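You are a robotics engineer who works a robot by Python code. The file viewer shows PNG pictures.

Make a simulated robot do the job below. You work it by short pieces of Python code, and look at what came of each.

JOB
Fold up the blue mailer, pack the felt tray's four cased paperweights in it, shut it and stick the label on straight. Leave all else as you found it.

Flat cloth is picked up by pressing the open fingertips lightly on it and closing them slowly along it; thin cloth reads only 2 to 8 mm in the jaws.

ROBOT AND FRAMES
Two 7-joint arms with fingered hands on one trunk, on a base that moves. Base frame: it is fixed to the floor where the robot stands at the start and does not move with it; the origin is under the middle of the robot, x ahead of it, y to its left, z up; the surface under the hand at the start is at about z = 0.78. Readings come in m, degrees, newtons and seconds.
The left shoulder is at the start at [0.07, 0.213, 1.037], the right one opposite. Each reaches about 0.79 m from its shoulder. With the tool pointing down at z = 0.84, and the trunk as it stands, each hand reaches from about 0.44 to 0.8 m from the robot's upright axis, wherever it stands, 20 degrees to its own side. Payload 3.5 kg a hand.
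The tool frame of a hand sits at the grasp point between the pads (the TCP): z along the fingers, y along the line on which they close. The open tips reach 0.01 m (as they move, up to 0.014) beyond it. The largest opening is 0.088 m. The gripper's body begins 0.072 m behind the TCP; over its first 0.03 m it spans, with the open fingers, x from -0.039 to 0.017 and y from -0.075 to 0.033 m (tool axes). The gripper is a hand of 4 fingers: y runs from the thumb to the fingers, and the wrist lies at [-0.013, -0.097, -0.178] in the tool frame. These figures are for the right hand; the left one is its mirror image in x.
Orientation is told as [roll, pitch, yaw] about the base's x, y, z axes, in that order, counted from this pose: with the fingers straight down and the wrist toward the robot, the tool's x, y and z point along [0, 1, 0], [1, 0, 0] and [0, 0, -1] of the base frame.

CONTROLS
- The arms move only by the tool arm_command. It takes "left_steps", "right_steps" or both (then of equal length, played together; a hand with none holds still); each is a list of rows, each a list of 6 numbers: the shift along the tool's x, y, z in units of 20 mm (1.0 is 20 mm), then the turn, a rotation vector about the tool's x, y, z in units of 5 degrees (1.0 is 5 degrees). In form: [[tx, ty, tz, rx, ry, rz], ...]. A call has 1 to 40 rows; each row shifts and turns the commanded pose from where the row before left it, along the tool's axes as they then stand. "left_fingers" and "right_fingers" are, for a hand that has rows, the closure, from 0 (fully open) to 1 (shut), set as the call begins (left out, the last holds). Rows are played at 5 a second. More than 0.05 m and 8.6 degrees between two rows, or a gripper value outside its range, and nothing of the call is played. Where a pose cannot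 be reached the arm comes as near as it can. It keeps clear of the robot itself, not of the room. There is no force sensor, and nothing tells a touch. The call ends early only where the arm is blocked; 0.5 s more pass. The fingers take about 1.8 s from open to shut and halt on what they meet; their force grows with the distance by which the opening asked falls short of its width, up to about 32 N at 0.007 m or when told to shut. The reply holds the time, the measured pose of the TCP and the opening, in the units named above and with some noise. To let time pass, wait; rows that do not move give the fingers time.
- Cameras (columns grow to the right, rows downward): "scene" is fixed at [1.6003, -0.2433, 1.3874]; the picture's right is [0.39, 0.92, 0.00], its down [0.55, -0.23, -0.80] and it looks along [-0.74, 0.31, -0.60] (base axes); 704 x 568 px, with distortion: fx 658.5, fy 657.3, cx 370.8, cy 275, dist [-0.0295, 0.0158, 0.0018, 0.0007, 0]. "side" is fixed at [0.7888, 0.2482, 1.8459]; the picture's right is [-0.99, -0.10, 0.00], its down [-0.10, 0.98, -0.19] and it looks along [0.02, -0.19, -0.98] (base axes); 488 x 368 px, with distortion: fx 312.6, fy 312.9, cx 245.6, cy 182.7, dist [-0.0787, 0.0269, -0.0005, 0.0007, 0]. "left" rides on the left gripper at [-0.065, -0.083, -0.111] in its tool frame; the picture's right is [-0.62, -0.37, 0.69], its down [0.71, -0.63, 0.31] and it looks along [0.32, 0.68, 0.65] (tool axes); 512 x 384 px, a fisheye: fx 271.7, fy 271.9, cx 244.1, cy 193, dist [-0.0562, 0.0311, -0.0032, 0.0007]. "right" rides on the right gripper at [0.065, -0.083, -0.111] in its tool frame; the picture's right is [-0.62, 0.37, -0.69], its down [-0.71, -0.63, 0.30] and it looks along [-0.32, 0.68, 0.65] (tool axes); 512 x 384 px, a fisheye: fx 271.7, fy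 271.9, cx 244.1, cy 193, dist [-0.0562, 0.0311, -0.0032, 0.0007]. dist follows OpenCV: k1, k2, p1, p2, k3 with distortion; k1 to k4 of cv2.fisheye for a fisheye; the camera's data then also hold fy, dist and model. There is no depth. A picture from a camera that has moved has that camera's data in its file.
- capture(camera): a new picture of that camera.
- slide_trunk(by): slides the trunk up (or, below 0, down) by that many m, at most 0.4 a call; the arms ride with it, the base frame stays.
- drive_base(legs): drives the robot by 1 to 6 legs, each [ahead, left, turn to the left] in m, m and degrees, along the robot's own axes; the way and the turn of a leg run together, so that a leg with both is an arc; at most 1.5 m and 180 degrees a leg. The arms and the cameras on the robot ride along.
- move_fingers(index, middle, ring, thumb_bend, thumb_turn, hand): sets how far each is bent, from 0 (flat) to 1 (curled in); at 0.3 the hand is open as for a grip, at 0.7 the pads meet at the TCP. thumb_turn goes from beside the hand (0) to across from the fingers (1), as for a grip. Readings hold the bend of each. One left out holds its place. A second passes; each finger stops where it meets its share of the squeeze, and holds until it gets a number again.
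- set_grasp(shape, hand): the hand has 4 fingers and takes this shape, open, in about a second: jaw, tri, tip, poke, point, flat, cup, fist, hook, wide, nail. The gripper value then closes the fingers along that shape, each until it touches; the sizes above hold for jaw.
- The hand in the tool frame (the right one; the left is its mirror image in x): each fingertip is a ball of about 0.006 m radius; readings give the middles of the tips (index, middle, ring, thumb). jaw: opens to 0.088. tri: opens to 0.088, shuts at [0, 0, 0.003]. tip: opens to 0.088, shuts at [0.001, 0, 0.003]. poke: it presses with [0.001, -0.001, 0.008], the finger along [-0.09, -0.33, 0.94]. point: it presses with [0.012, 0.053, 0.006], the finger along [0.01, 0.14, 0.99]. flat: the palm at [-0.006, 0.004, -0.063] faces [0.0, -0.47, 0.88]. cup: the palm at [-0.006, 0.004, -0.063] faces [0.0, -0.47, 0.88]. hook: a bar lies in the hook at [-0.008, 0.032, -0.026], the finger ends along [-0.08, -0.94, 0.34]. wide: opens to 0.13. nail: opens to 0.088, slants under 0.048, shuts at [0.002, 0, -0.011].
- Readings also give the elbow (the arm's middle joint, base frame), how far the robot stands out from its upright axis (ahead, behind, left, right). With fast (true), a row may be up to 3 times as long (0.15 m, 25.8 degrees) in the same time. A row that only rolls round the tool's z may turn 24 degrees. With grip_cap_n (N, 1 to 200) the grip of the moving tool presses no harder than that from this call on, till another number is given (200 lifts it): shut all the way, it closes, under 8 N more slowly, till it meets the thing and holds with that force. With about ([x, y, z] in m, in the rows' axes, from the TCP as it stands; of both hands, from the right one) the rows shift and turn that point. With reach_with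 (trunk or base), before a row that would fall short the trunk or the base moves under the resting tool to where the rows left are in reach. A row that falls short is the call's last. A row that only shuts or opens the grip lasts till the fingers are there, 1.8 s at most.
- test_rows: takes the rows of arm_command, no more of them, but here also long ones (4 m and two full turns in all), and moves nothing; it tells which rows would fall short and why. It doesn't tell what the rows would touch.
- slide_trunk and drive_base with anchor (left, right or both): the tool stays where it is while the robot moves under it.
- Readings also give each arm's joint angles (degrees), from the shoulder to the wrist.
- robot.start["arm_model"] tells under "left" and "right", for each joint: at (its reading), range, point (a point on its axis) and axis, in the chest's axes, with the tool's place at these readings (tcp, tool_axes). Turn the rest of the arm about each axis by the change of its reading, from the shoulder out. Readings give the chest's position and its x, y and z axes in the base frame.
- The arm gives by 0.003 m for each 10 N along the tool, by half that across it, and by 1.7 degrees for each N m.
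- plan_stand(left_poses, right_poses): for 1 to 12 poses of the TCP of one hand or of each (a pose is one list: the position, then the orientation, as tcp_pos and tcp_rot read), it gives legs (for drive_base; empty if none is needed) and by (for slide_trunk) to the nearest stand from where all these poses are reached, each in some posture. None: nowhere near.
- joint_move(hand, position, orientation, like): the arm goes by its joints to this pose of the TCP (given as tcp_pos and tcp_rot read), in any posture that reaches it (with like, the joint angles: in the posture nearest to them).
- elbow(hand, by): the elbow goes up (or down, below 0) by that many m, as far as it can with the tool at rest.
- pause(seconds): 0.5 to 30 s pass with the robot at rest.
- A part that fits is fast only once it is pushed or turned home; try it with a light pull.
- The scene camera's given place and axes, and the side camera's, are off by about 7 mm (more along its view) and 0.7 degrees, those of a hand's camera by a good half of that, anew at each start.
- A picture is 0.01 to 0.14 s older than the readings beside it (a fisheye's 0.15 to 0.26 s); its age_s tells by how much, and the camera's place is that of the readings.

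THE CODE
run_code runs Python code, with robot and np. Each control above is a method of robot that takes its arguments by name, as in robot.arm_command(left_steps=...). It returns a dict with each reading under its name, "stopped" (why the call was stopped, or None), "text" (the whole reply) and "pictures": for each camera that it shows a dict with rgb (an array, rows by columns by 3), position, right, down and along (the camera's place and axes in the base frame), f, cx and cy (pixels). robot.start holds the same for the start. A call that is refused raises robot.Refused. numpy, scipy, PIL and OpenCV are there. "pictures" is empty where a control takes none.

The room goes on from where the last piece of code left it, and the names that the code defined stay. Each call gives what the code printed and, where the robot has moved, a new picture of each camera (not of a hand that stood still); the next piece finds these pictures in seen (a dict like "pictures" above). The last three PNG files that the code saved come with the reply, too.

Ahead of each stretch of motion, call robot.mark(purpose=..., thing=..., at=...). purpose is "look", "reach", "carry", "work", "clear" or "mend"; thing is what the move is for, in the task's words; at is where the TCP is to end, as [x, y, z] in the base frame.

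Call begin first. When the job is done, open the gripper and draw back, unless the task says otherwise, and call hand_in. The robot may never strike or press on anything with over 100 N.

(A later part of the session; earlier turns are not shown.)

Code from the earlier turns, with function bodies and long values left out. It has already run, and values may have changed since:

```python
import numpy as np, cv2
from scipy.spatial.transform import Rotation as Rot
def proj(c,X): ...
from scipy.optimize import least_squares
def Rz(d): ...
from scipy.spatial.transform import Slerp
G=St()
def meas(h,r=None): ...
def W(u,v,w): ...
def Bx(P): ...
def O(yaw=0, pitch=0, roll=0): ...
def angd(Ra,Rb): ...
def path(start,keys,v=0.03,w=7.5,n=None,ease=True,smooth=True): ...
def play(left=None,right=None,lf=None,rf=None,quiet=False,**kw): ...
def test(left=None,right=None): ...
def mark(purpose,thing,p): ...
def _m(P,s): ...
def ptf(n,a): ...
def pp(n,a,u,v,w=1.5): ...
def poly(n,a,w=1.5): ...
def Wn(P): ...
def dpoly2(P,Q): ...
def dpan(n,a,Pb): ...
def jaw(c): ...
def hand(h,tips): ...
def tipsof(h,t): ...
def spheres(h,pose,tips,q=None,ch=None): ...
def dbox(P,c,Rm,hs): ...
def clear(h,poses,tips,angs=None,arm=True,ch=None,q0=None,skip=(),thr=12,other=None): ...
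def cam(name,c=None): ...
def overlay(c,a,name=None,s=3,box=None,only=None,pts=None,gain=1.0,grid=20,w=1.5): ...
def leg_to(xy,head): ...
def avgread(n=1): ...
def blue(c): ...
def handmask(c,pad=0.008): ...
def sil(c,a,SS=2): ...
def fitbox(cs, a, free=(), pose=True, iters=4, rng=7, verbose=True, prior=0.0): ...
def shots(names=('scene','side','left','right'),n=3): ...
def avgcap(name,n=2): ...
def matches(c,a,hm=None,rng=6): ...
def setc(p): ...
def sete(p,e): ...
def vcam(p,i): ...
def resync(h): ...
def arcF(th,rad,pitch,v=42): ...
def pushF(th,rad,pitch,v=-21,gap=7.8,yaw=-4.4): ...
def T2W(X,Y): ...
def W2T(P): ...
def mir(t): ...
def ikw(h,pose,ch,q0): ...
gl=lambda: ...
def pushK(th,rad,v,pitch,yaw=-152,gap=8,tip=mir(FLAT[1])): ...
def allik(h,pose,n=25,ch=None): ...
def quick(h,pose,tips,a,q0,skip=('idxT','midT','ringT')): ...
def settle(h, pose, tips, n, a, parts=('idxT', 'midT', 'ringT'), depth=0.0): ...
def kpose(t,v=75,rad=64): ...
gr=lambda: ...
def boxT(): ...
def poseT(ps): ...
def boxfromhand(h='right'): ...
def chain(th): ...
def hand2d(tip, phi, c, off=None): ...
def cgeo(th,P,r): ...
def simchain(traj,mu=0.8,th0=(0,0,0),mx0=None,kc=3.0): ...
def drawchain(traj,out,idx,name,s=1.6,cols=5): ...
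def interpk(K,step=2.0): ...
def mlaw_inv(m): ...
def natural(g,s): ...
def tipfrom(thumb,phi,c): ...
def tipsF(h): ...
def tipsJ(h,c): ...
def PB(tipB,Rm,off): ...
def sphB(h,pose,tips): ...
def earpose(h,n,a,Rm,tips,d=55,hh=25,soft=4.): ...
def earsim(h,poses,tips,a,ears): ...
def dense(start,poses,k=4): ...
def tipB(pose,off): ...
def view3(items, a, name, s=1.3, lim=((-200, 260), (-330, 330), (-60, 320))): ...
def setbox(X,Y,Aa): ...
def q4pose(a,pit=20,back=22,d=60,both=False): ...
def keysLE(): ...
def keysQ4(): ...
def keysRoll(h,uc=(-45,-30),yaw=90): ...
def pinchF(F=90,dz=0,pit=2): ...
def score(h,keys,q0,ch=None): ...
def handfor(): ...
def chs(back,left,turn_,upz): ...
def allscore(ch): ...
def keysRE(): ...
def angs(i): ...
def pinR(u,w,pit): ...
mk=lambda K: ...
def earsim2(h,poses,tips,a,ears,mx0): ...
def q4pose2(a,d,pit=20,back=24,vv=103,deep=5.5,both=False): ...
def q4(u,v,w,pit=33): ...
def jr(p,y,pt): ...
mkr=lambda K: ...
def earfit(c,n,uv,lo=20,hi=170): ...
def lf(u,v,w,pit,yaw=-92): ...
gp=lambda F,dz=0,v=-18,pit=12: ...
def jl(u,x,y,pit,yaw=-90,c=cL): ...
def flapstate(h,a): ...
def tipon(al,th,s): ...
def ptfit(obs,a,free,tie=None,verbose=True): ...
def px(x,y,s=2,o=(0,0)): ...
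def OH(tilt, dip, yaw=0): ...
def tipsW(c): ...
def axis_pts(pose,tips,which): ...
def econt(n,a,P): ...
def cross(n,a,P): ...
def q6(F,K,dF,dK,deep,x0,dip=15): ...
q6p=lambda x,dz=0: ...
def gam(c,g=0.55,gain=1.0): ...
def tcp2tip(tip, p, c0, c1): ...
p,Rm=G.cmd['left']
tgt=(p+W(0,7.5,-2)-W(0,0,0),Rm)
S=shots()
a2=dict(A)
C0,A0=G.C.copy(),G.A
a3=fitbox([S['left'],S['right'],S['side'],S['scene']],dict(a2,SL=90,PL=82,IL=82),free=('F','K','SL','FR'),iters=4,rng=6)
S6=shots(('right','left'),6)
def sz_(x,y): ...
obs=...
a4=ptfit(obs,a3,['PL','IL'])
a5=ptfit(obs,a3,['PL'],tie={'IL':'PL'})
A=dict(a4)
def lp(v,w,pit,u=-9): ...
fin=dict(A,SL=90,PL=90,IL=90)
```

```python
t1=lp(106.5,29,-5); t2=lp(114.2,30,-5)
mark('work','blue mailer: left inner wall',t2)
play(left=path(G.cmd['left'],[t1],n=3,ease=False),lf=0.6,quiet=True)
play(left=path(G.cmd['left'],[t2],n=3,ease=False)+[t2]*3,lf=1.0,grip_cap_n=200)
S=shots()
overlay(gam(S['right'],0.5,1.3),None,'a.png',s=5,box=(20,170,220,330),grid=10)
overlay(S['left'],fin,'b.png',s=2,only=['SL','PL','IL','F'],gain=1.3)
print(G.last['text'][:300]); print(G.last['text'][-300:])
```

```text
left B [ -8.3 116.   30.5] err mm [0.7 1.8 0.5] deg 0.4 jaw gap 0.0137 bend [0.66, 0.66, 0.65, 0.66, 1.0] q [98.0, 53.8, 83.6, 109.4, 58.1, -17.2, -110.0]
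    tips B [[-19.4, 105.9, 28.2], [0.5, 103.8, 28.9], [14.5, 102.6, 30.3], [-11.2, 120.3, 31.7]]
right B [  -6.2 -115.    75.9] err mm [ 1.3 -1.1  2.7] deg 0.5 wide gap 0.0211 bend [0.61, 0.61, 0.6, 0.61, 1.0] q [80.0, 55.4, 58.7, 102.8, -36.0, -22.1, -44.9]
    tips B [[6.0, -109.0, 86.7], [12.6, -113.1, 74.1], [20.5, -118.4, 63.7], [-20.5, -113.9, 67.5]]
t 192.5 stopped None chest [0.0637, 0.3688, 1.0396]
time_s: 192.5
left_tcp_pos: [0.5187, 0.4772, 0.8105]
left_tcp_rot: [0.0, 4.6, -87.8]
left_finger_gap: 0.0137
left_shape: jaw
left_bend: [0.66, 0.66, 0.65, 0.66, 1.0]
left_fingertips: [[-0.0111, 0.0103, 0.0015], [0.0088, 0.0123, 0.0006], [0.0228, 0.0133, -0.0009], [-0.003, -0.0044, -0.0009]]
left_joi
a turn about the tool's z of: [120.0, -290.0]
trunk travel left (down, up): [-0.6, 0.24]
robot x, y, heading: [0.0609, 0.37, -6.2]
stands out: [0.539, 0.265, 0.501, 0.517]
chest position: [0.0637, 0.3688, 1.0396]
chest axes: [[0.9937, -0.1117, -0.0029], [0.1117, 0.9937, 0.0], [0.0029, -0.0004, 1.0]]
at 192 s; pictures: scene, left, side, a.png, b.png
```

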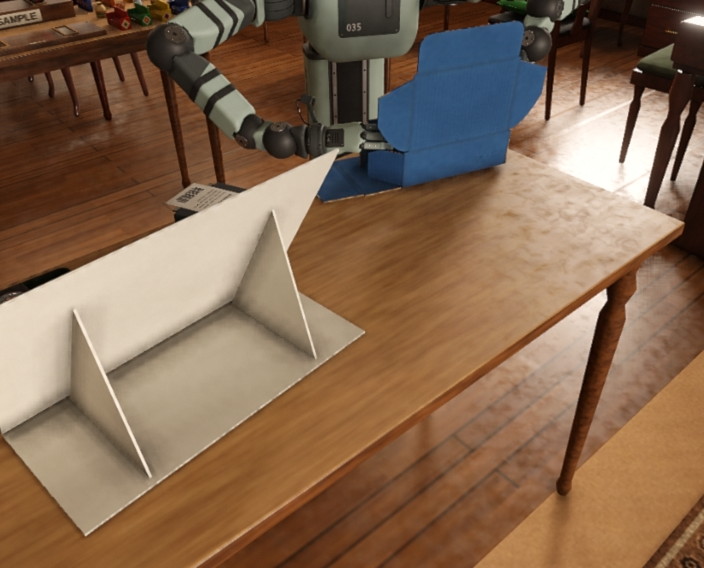

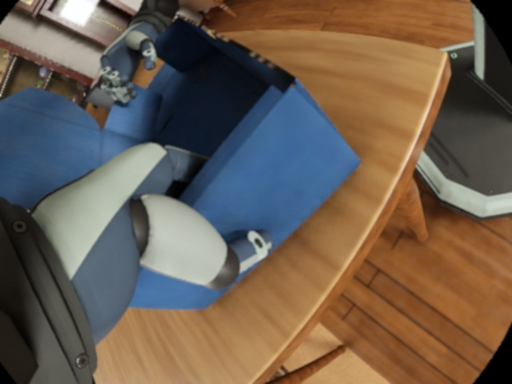

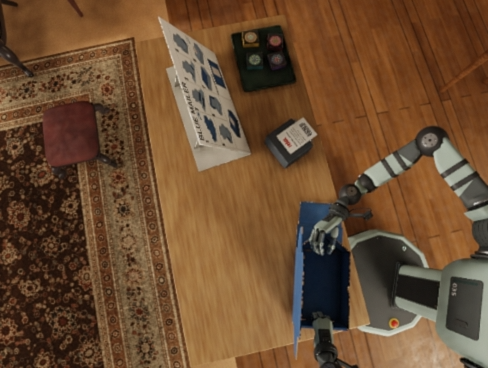

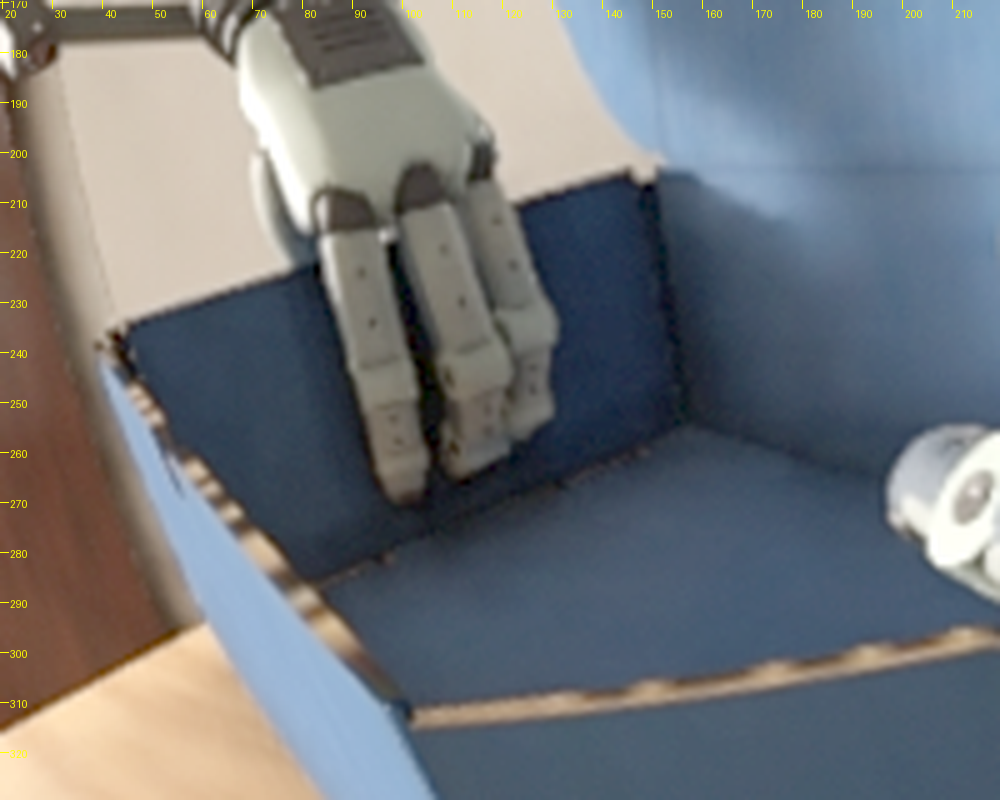

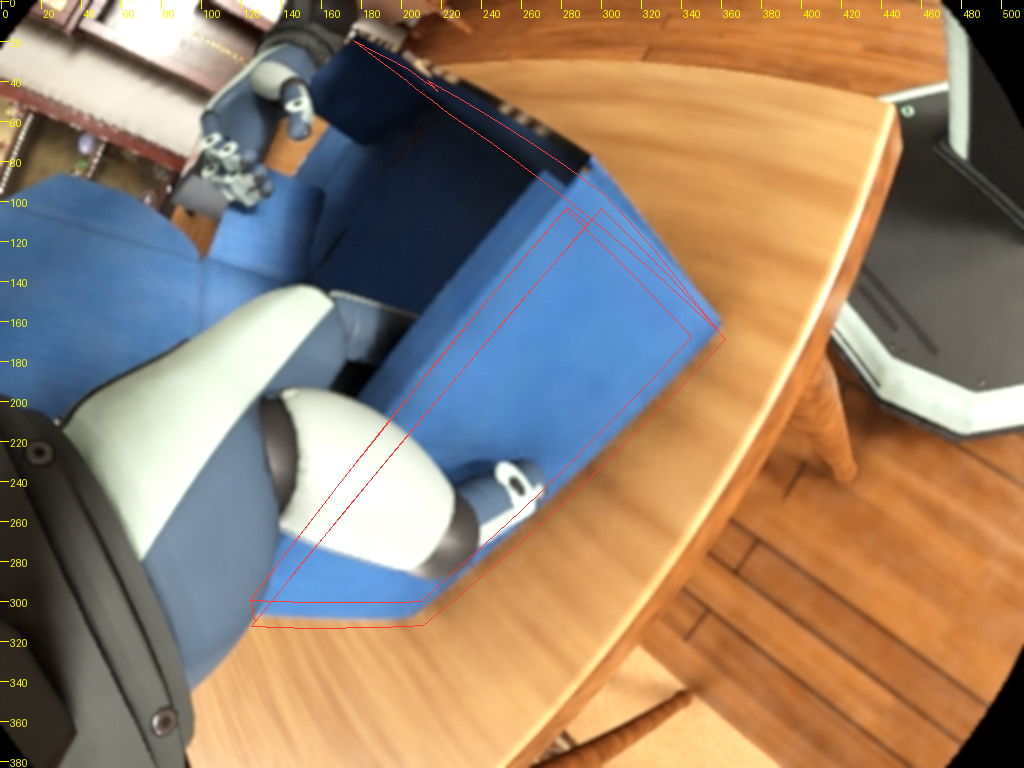

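```python
def movecam(c,p):
    # camera as seen from a box that was moved by p=(du,dv,dw mm, rx,ry,rz deg about the box origin)
    Rb=Rz(G.A); Q=Rb@Rot.from_rotvec(np.radians(p[3:])).as_matrix()@Rb.T; o=W(0,0,0); t=Rb@np.array(p[:3])/1000
    d=dict(c); d['position']=Q.T@(np.array(c['position'])-o-t)+o
    for k in ('right','down','along'): d[k]=Q.T@np.array(c[k])
    return d
def fit6(cs,a,p0=np.zeros(6),iters=5,rng=9):
    p=np.array(p0,float); HM=[handmask(c) for c in cs]
    for it in range(iters):
        Ms=[matches(movecam(c,p),a,hm,rng) for c,hm in zip(cs,HM)]
        def res(q): return np.concatenate([((proj(movecam(c,q),Wn(M[:,:3]))-M[:,3:5])*M[:,5:7]).sum(1) for c,M in zip(cs,Ms) if len(M)])
        p=least_squares(res,p,loss='cauchy',f_scale=1.0,diff_step=None).x; rng=max(3,rng-2)
    print('fit6',np.round(p,1),'n',[len(M) for M in Ms],'med %.2f'%np.median(np.abs(res(p)))); return p
a2=dict(A,SL=90,PL=85,IL=95,FR=55,F=87,K=87)
p6=fit6([S['left'],S['right'],S['side'],S['scene']],a2,[-3,-4,3,1.2,0,-1])
overlay(gam(movecam(S['right'],p6),0.5,1.3),a2,'a.png',s=5,box=(20,170,220,330),grid=10,only=['SL','PL','IL','F','K','B'])
overlay(movecam(S['left'],p6),a2,'b.png',s=2,only=['SL','PL','IL','F','B'],gain=1.3)
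S6=shots(('right',),8); overlay(gam(S6['right'],0.5,1.6),None,'c.png',s=10,box=(75,235,170,300),grid=10)
```

```text
fit6 [-3.9 -3.   5.1  1.   2.1 -1. ] n [56, 176, 225, 184] med 0.65
at 192 s; pictures: a.png, b.png, c.png
```

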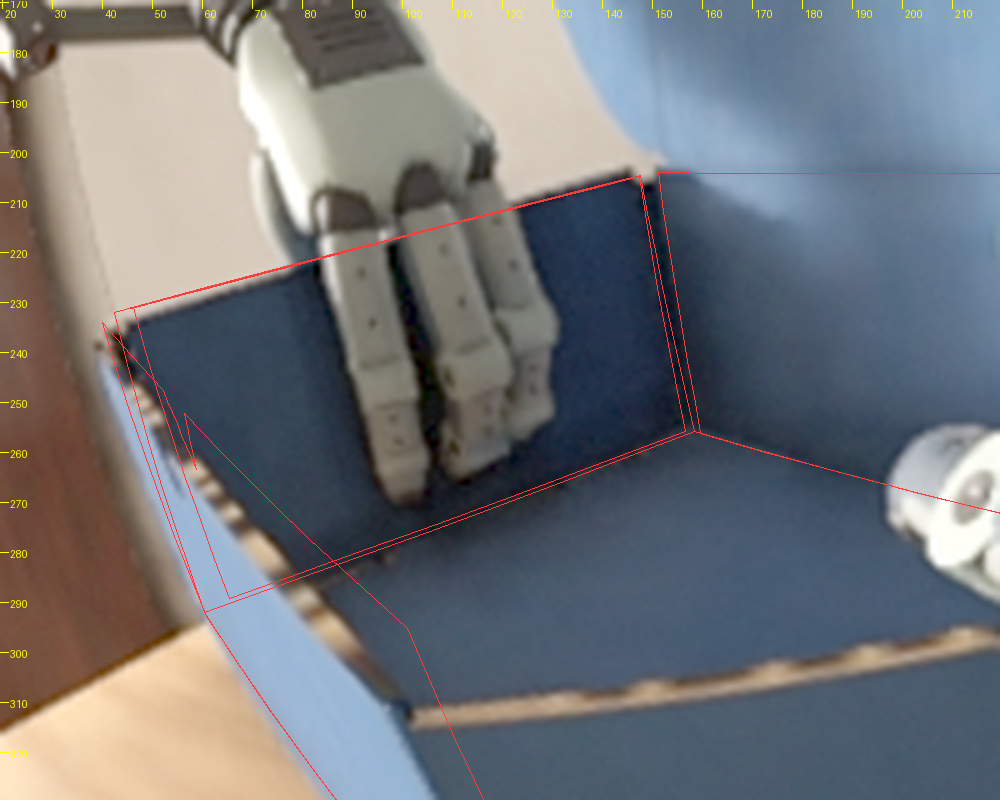

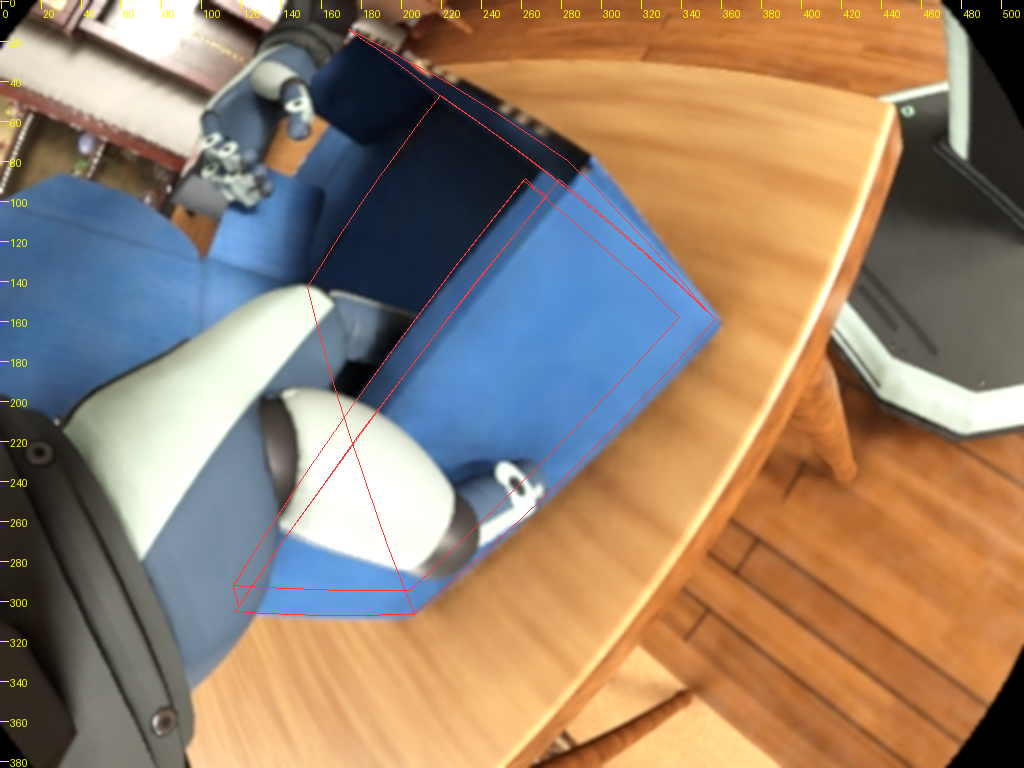

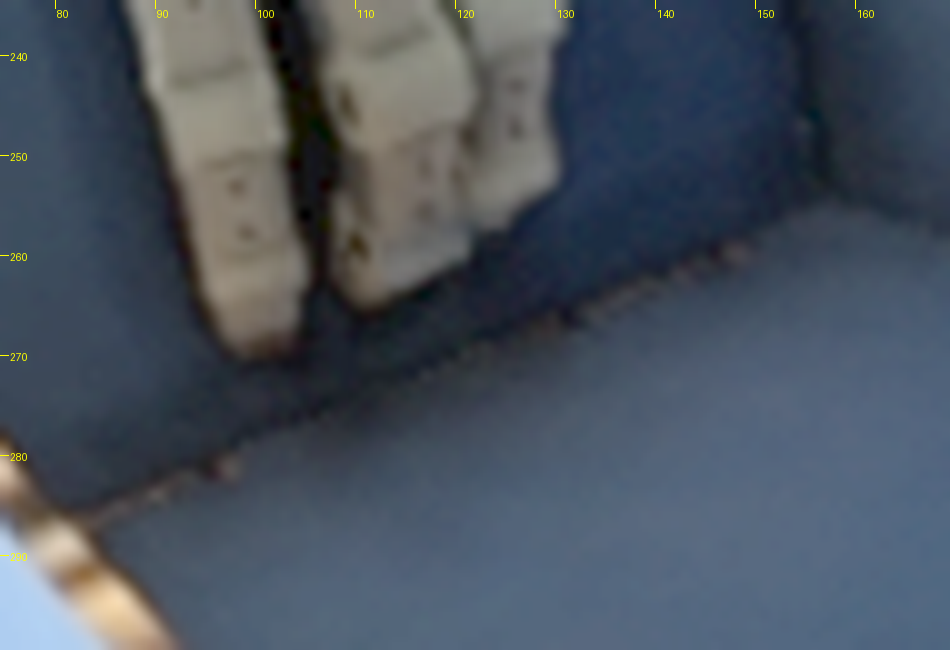

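```python
t3=lp(114.0,19.5,3)
mark('work','blue mailer: left inner wall',t3)
play(left=path(G.cmd['left'],[t3],n=4,ease=False)+[t3])
S=shots()
C0,A0=G.C.copy(),G.A
a3=fitbox([S['left'],S['right'],S['side'],S['scene']],dict(a2,SL=90,PL=90,IL=90),free=('F','K','SL','FR'),iters=4,rng=8)
print('shift',(G.C-C0)@Rz(A0)[:2,:2]*1000,G.A-A0)
p6=fit6([S['left'],S['right'],S['side'],S['scene']],a3,rng=5)
overlay(gam(S['left'],0.7,1.2),a3,'b.png',s=4,box=(150,20,400,250),only=['SL','PL','F'])
S6=shots(('right',),8); overlay(gam(S6['right'],0.5,1.6),None,'c.png',s=7,box=(30,195,180,315),grid=10)
```

```text
left B [ -8.  116.5  24.9] err mm [1.  2.5 5.4] deg 0.7 jaw gap 0.0117 bend [0.67, 0.66, 0.65, 0.67, 1.0] q [94.0, 58.9, 84.0, 109.5, 50.3, -20.1, -114.2]
    tips B [[-13.0, 105.3, 24.2], [1.1, 104.3, 23.7], [14.7, 103.1, 26.7], [-9.5, 120.8, 24.6]]
right B [  -6.7 -114.6   76.2] err mm [ 0.8 -0.7  3. ] deg 0.5 wide gap 0.0211 bend [0.61, 0.61, 0.6, 0.61, 1.0] q [79.9, 55.3, 58.7, 102.6, -36.0, -22.2, -44.7]
    tips B [[5.5, -108.7, 87.1], [12.1, -112.8, 74.4], [20.0, -118.1, 64.1], [-21.5, -113.8, 68.7]]
t 193.6 stopped None chest [0.0614, 0.3692, 1.0394]
fit: shift from start [-111.9  200. ] ang 0.49 {'F': 88.4, 'K': 85.1, 'SL': 90.2, 'FR': 51.6} n 641 med 0.52 {'F': 69, 'K': 84, 'SL': 64, 'FR': 6}
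shift [-2.50685998 -2.92248928] -1.8784555106786391
fit6 [ 0.1  0.4  0.4  0.1 -0.  -0. ] n [45, 181, 218, 189] med 0.50
at 194 s; pictures: scene, left, side, b.png, c.png
```

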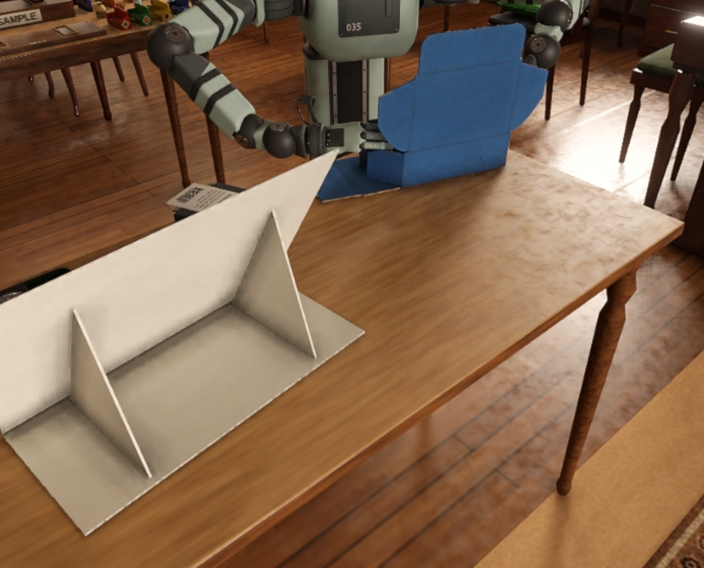

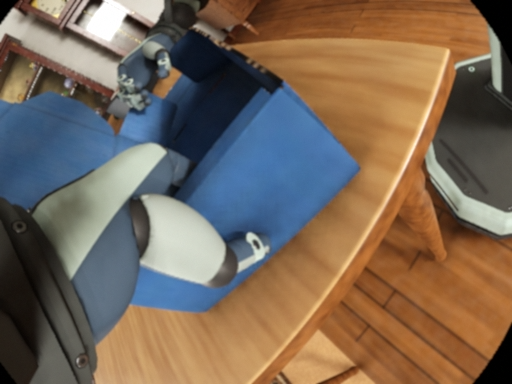

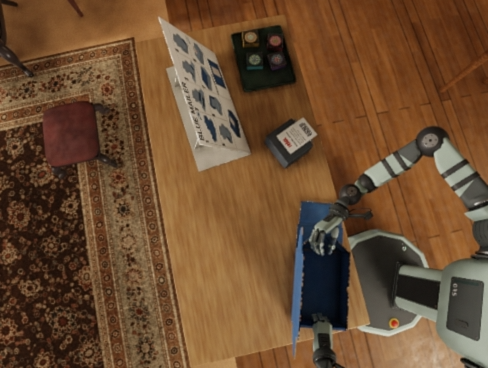

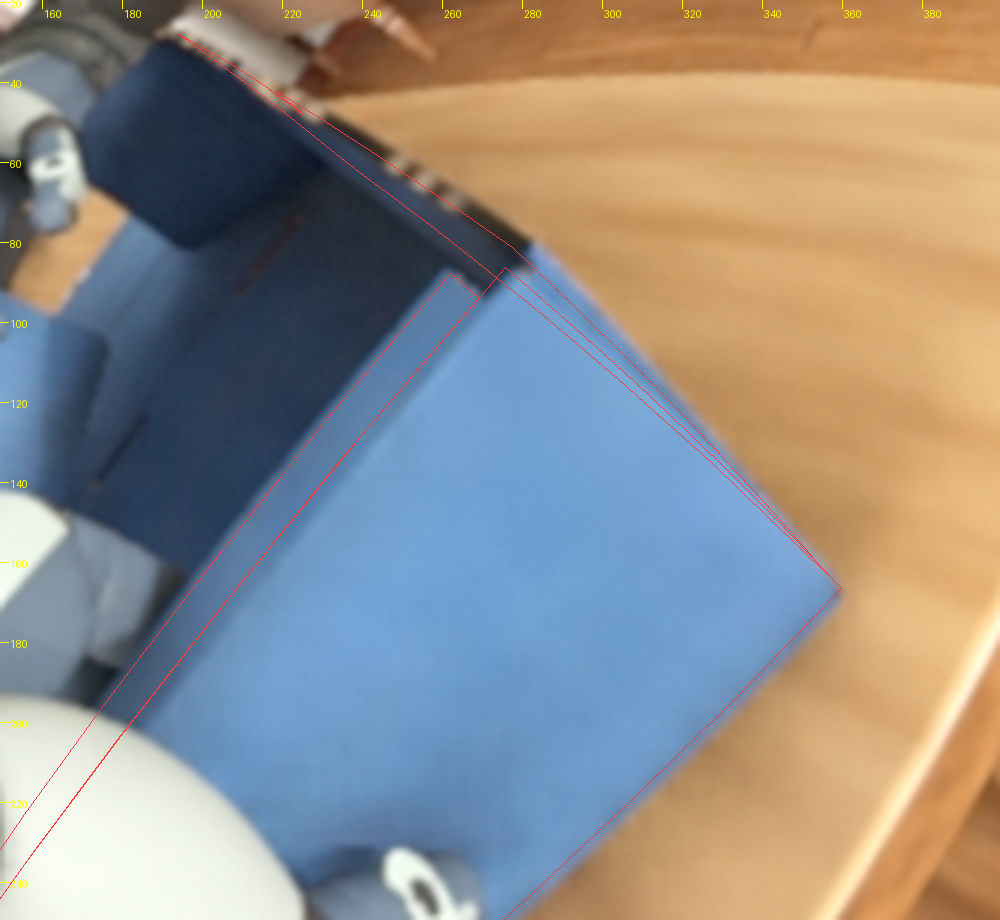

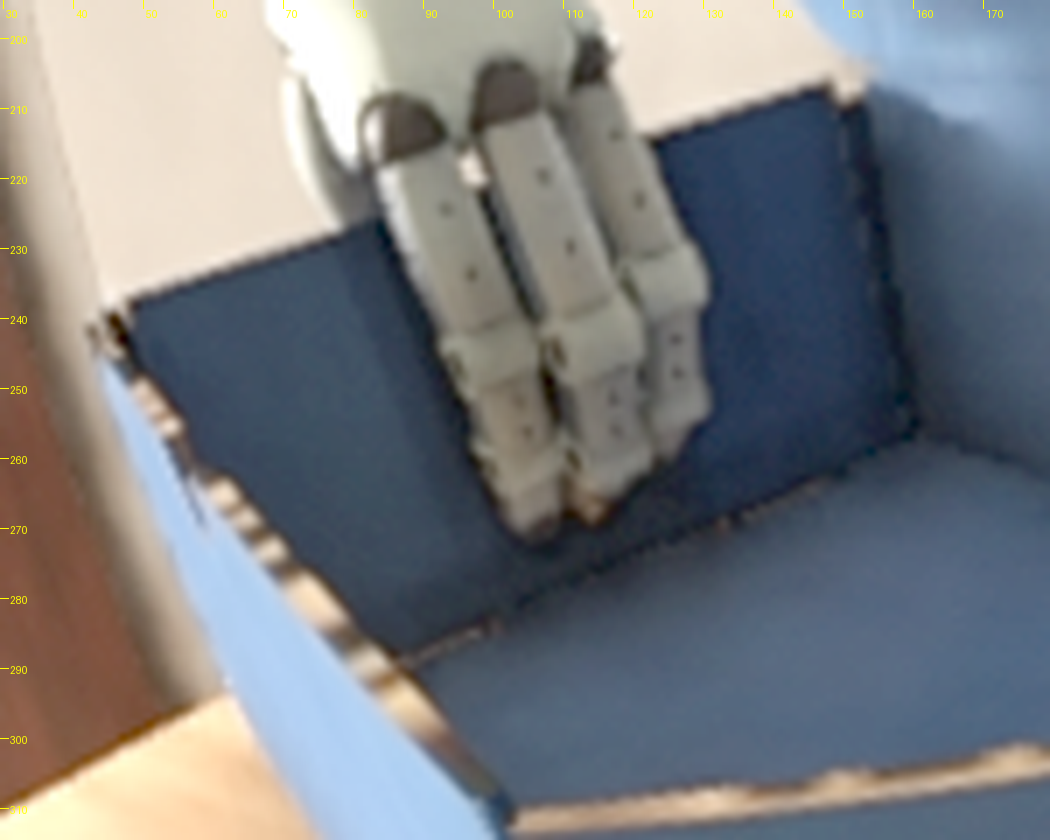

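```python
A=dict(a3); A.update(SL=90,PL=90,IL=90,FL=90,KL=90)
print(np.round(tipsW(0.546),4),np.round(jaw(0.33),4))
p,Rm=G.cmd['right']; Rt=O(90,40); sl=Slerp([0,1],Rot.from_matrix(np.array([Rm,Rt]))); print(angd(Rm,Rt))
k1=(p+W(0,-3,22)-W(0,0,0),sl(0.03).as_matrix()); k2=(p+W(-8,-25,48)-W(0,0,0),sl(0.25).as_matrix())
PR=path(G.cmd['right'],[k1,k2],v=0.02,w=7.5); print(len(PR))
Q=clear('right',PR,G.last['right_fingertips'],dict(A,FR=70),skip=('FR','KR'))
test(right=PR)
```

```text
[[ 0.0048  0.035   0.0025]
 [-0.0093  0.0355  0.0035]
 [-0.0235  0.0359  0.0005]
 [ 0.     -0.0355  0.0035]] [[ 0.005   0.0348  0.0023]
 [-0.009   0.0355  0.003 ]
 [-0.023   0.0355  0.    ]
 [ 0.     -0.0358  0.0017]]
69.70939395034394
4
right clear: free
   q end [ 90.  58.  57. 101. -31. -35. -51.] min margin [ 80.  79.  88.  41.  49.  80. 121.]
every row is in reach
right fingertips at the last pose, as now bent (base frame): [[0.529, 0.232, 0.914], [0.538, 0.229, 0.905], [0.55, 0.223, 0.897], [0.508, 0.22, 0.892]]
at 194 s; pictures: scene, side
```

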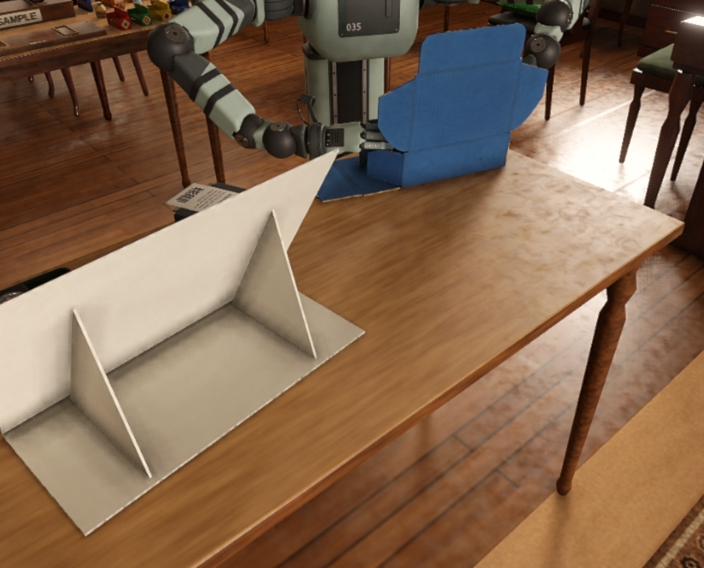

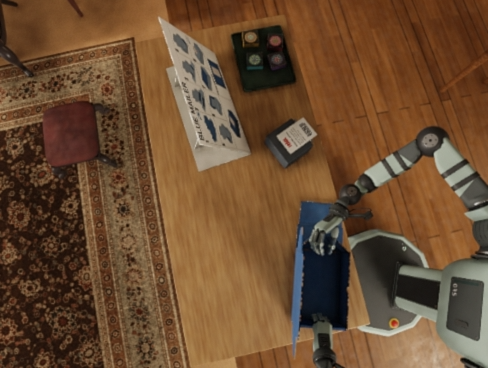

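```python
mark('clear','blue mailer: right ears',PR[-1])
play(right=PR)
S=shots()
a3=fitbox([S['left'],S['right'],S['side'],S['scene']],dict(A,FR=68,F=86,K=85),free=('F','K','FR','KR'),iters=4,rng=8)
overlay(gam(S['right'],0.7),a3,'a.png',s=2,only=['F','K','FR','KR','SR'])
overlay(gam(S['left'],0.6),a3,'b.png',s=5,box=(70,0,270,160),only=['F','K','FR','KR','SR'])
overlay(gam(S['side'],0.6),a3,'c.png',s=8,box=(280,195,370,280),only=['F','K','FR','KR','SR'])
```

```text
left B [ -9.2 119.   24.8] err mm [1.1 2.3 5.3] deg 0.8 jaw gap 0.0117 bend [0.67, 0.66, 0.65, 0.67, 1.0] q [94.2, 58.9, 84.1, 109.6, 50.5, -20.4, -114.1]
    tips B [[-13.9, 107.6, 24.1], [0.2, 107.1, 23.6], [13.8, 106.3, 26.7], [-10.8, 123.2, 24.5]]
right B [  -9.7 -136.8  122.3] err mm [-0.4 -0.7  1.1] deg 0.2 wide gap 0.0229 bend [0.6, 0.6, 0.6, 0.6, 1.0] q [90.9, 59.6, 57.9, 102.1, -30.0, -34.8, -51.8]
    tips B [[-1.1, -127.8, 134.8], [8.2, -130.4, 124.6], [19.3, -136.4, 116.8], [-22.3, -140.0, 111.0]]
t 194.8 stopped None chest [0.061, 0.3686, 1.0357]
fit: shift from start [-111.4  200.2] ang 0.86 {'F': 89.6, 'K': 85.7, 'FR': 63.5, 'KR': 56.2} n 681 med 0.65 {'F': 83, 'K': 84, 'FR': 28, 'KR': 13}
at 195 s; pictures: scene, right, side, a.png, b.png, c.png
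```

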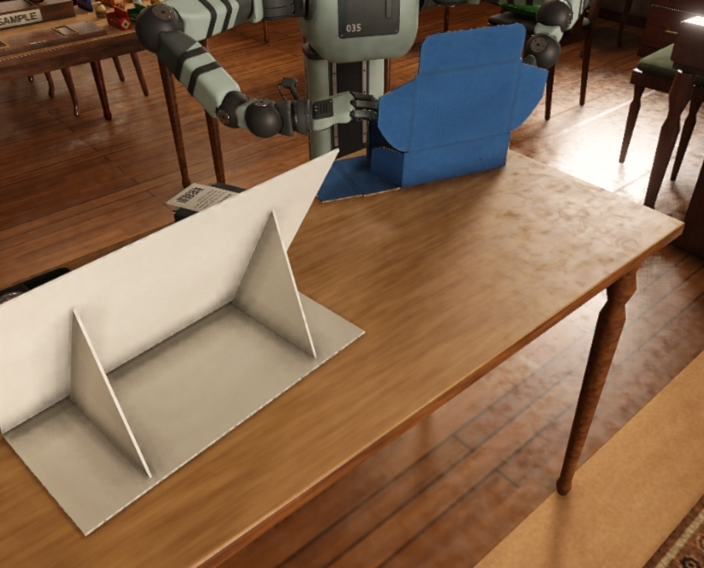

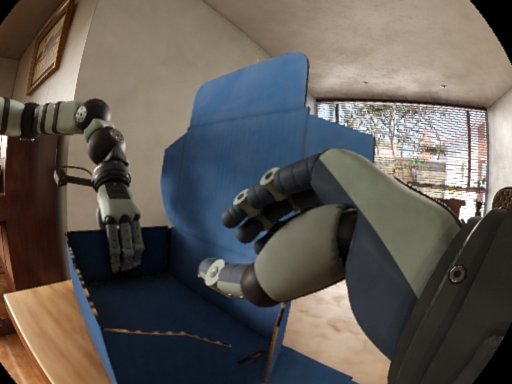

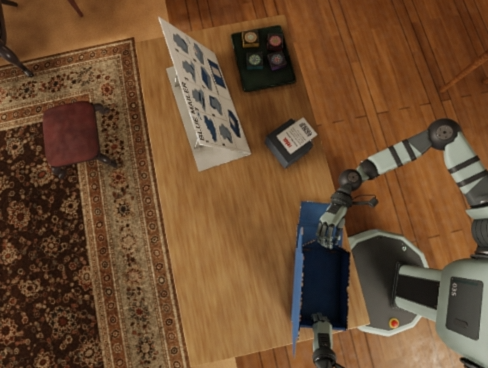

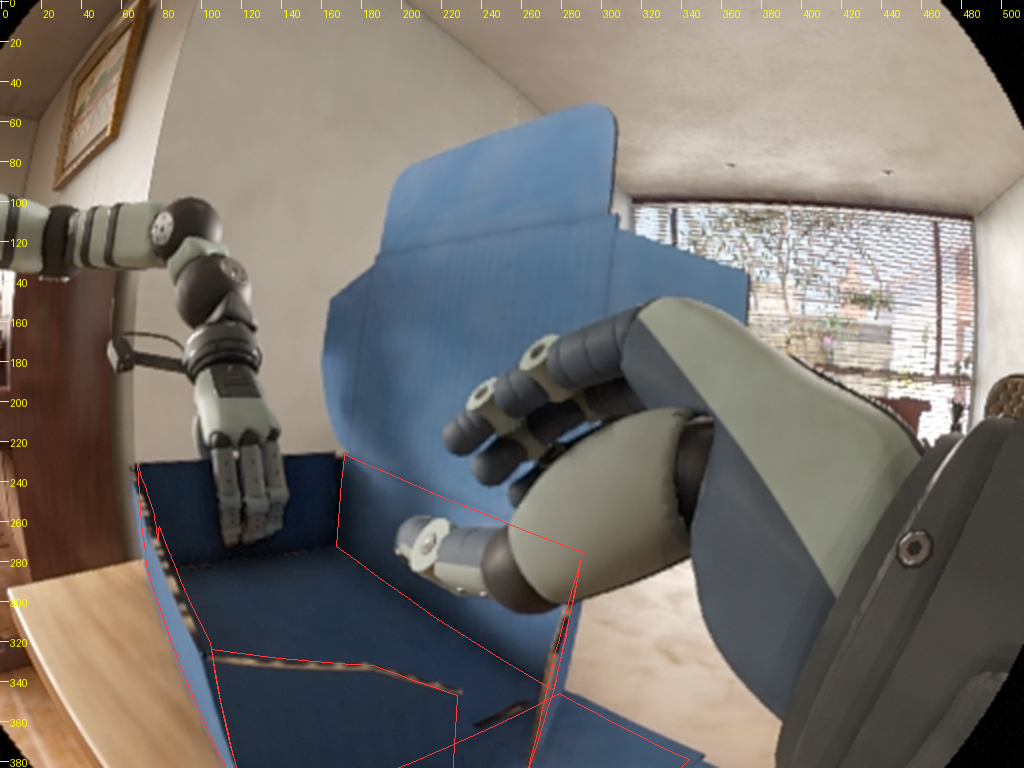

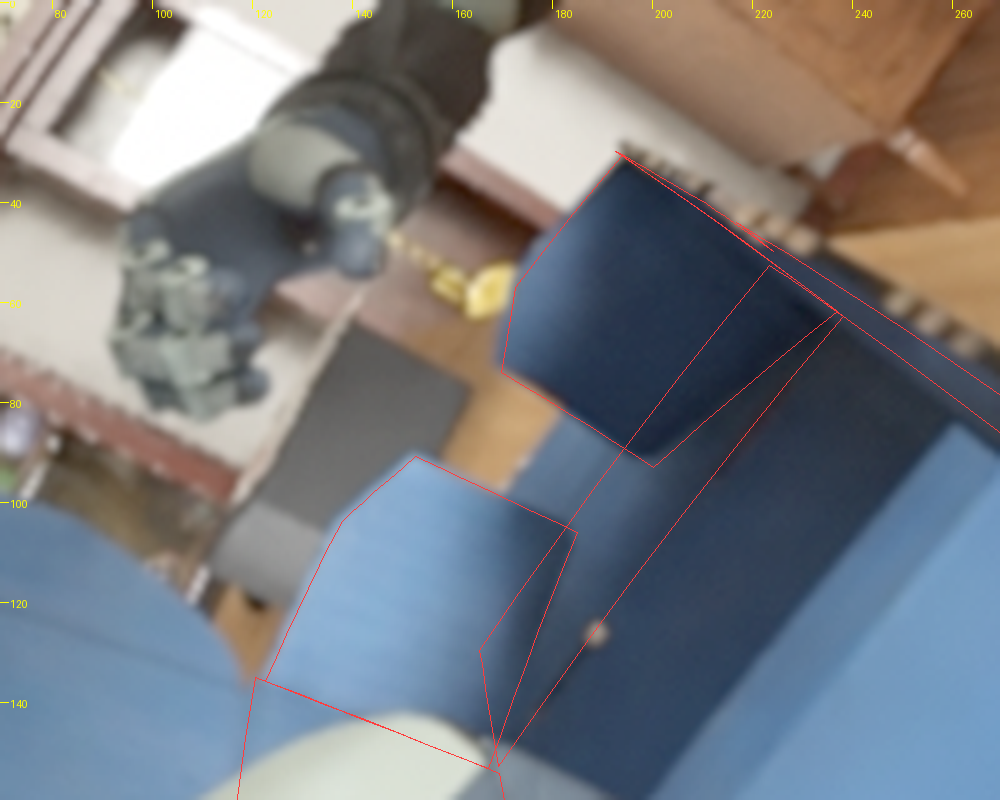

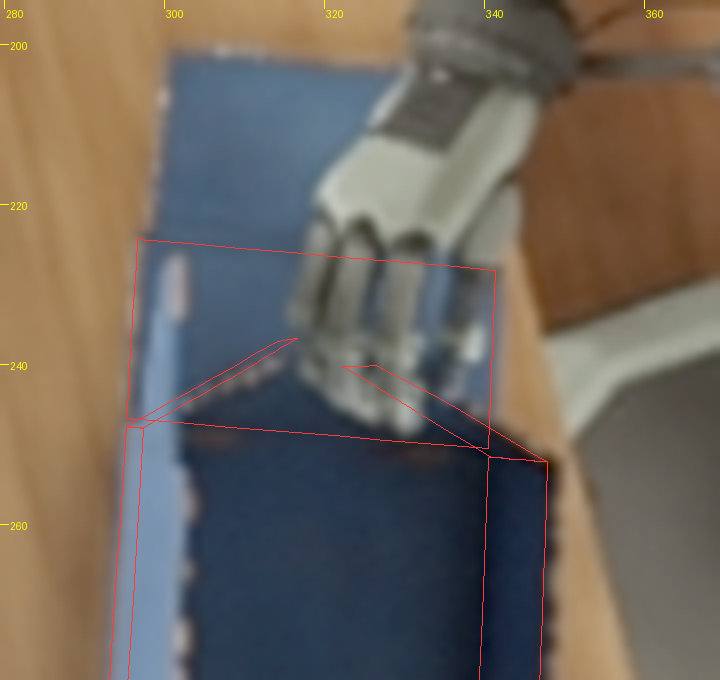

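```python
A=dict(a3); A['KR']=57
print(np.round(Rz(G.A).T@OH(0,60),2)); print(np.round(Rz(G.A).T@G.cmd['right'][1],2))
def ep(u,v,w,dip=60,tilt=0): return (W(u,v,w),OH(tilt,dip))
keys=[ep(-6,-172,100,42,20),ep(-3,-182,62,55,5),ep(-2,-165,44),ep(-2,-120,42),ep(-2,-68,42)]
PE=path(G.cmd['right'],keys,v=0.025,w=7.5); print(len(PE))
D=dense(G.cmd['right'],PE,3)
out=earsim('right',D,tipsW(0.52),A,['FR','KR'])
for i in range(2,len(D),3): print(i//3,np.round(Bx(D[i][0])),{k:round(out[i][0][k]) for k in('FR','KR')},out[i][1])
a_=out[-1][0]
for c in (0.45,0.4,0.35,0.3,0.25,0.2):
    o_=earsim('right',[PE[-1]],tipsW(c),a_,['FR','KR']); a_=o_[0][0]; print(c,{k:round(a_[k]) for k in('FR','KR')},o_[0][1])
    P,r,N=sphB('right',PE[-1],tipsW(c)); print('    ',{k:round(float((dpan(k,a_,P)-r).min())) for k in ['F','K','T','TR','B']})
Q=clear('right',PE,tipsW(0.52),A,skip=('FR','KR'),other=spheres('left',meas('left'),G.last['left_fingertips']))
```

```text
[[ 0.    1.    0.  ]
 [ 0.87  0.    0.5 ]
 [ 0.5   0.   -0.87]]
[[-0.69  0.72 -0.08]
 [ 0.24  0.33  0.91]
 [ 0.69  0.61 -0.4 ]]
13
0 [ -10. -146.  120.] {'FR': 64, 'KR': 57} {}
1 [  -9. -155.  116.] {'FR': 64, 'KR': 57} {}
2 [  -8. -163.  110.] {'FR': 64, 'KR': 57} {}
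3 [  -7. -169.  104.] {'FR': 64, 'KR': 57} {}
4 [  -5. -175.   95.] {'FR': 64, 'KR': 57} {}
5 [  -4. -180.   81.] {'FR': 64, 'KR': 57} {}
6 [  -3. -182.   63.] {'FR': 64, 'KR': 57} {}
7 [  -2. -165.   44.] {'FR': 64, 'KR': 57} {}
8 [  -2. -140.   42.] {'FR': 68, 'KR': 74} {'FR': ('thT', 44, 37), 'KR': ('idxT', 49, 37)}
9 [  -2. -115.   42.] {'FR': 103, 'KR': 106} {'FR': ('thT', 37, 37), 'KR': ('idxT', 44, 37)}
10 [ -2. -94.  42.] {'FR': 130, 'KR': 128} {'FR': ('thT', 43, 37), 'KR': ('idxT', 51, 37)}
11 [ -2. -78.  42.] {'FR': 144, 'KR': 140} {'FR': ('thT', 53, 37), 'KR': ('idxT', 61, 37)}
12 [ -2. -68.  42.] {'FR': 149, 'KR': 146} {'FR': ('thT', 60, 37), 'KR': ('idxT', 68, 37)}
0.45 {'FR': 153, 'KR': 148} {'FR': ('thT', 58, 37), 'KR': ('idxT', 65, 38)}
     {'F': 26, 'K': 31, 'T': 35, 'TR': 38, 'B': 21}
0.4 {'FR': 156, 'KR': 151} {'FR': ('thT', 56, 37), 'KR': ('idxT', 63, 38)}
     {'F': 23, 'K': 28, 'T': 35, 'TR': 37, 'B': 21}
0.35 {'FR': 159, 'KR': 154} {'FR': ('thT', 54, 38), 'KR': ('idxT', 61, 39)}
     {'F': 20, 'K': 25, 'T': 34, 'TR': 36, 'B': 22}
0.3 {'FR': 162, 'KR': 156} {'FR': ('thT', 52, 39), 'KR': ('idxT', 59, 40)}
     {'F': 16, 'K': 22, 'T': 32, 'TR': 35, 'B': 23}
0.25 {'FR': 165, 'KR': 158} {'FR': ('thT', 50, 40), 'KR': ('idxT', 56, 41)}
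     {'F': 13, 'K': 19, 'T': 30, 'TR': 33, 'B': 24}
0.2 {'FR': 168, 'KR': 161} {'FR': ('thT', 48, 41), 'KR': ('idxT', 54, 43)}
     {'F': 10, 'K': 16, 'T': 28, 'TR': 32, 'B': 25}
right clear: free
   q end [111.  37.  59. 121.  29.  23. -13.] min margin [ 54.  60.  88.  23.  55.  85. 121.]
at 195 s; pictures: none, as the robot has not moved
```

```python
resync('right')
keys=[ep(-6,-170,100,42,20),ep(-2,-180,64,55,5),ep(0,-165,45),ep(0,-120,42),ep(0,-70,42)]
PE=path(G.cmd['right'],keys,v=0.025,w=8,ease=False); print(len(PE))
mark('mend','blue mailer: right ears',PE[-1])
play(right=PE,rf=0.52,quiet=True)
play(right=path(G.cmd['right'],[ep(0,-68,42)],n=3),rf=0.22)
S=shots()
a3=dict(A,FR=165,KR=161)
overlay(gam(S['right'],0.6),a3,'a.png',s=2,only=['F','K','FR','KR','SR'])
overlay(gam(S['left'],0.6),a3,'b.png',s=5,box=(100,0,300,160),only=['F','K','FR','KR','SR'])
overlay(gam(S['side'],0.6),a3,'c.png',s=8,box=(280,215,370,300),only=['F','K','FR','KR','SR'])
```

```text
12
left B [-10.4 118.1  25.4] err mm [-0.6  1.9  5.9] deg 0.8 jaw gap 0.0115 bend [0.67, 0.67, 0.67, 0.67, 1.0] q [94.2, 58.8, 84.1, 109.5, 50.5, -20.3, -114.1]
    tips B [[-15.2, 106.8, 24.7], [-0.8, 107.7, 24.5], [11.4, 106.5, 28.3], [-11.3, 123.2, 24.8]]
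right B [  0.9 -68.4  42.3] err mm [ 0.9 -0.4  0.3] deg 0.2 wide gap 0.0853 bend [0.38, 0.32, 0.25, 0.33, 0.99] q [113.5, 36.4, 55.8, 121.4, 26.7, 22.9, -11.9]
    tips B [[43.1, -63.1, 42.6], [50.0, -75.1, 35.9], [57.6, -89.8, 34.2], [-32.6, -67.0, 39.1]]
t 199.8 stopped None chest [0.0611, 0.3689, 1.0362]
at 200 s; pictures: scene, right, side, a.png, b.png, c.png
```

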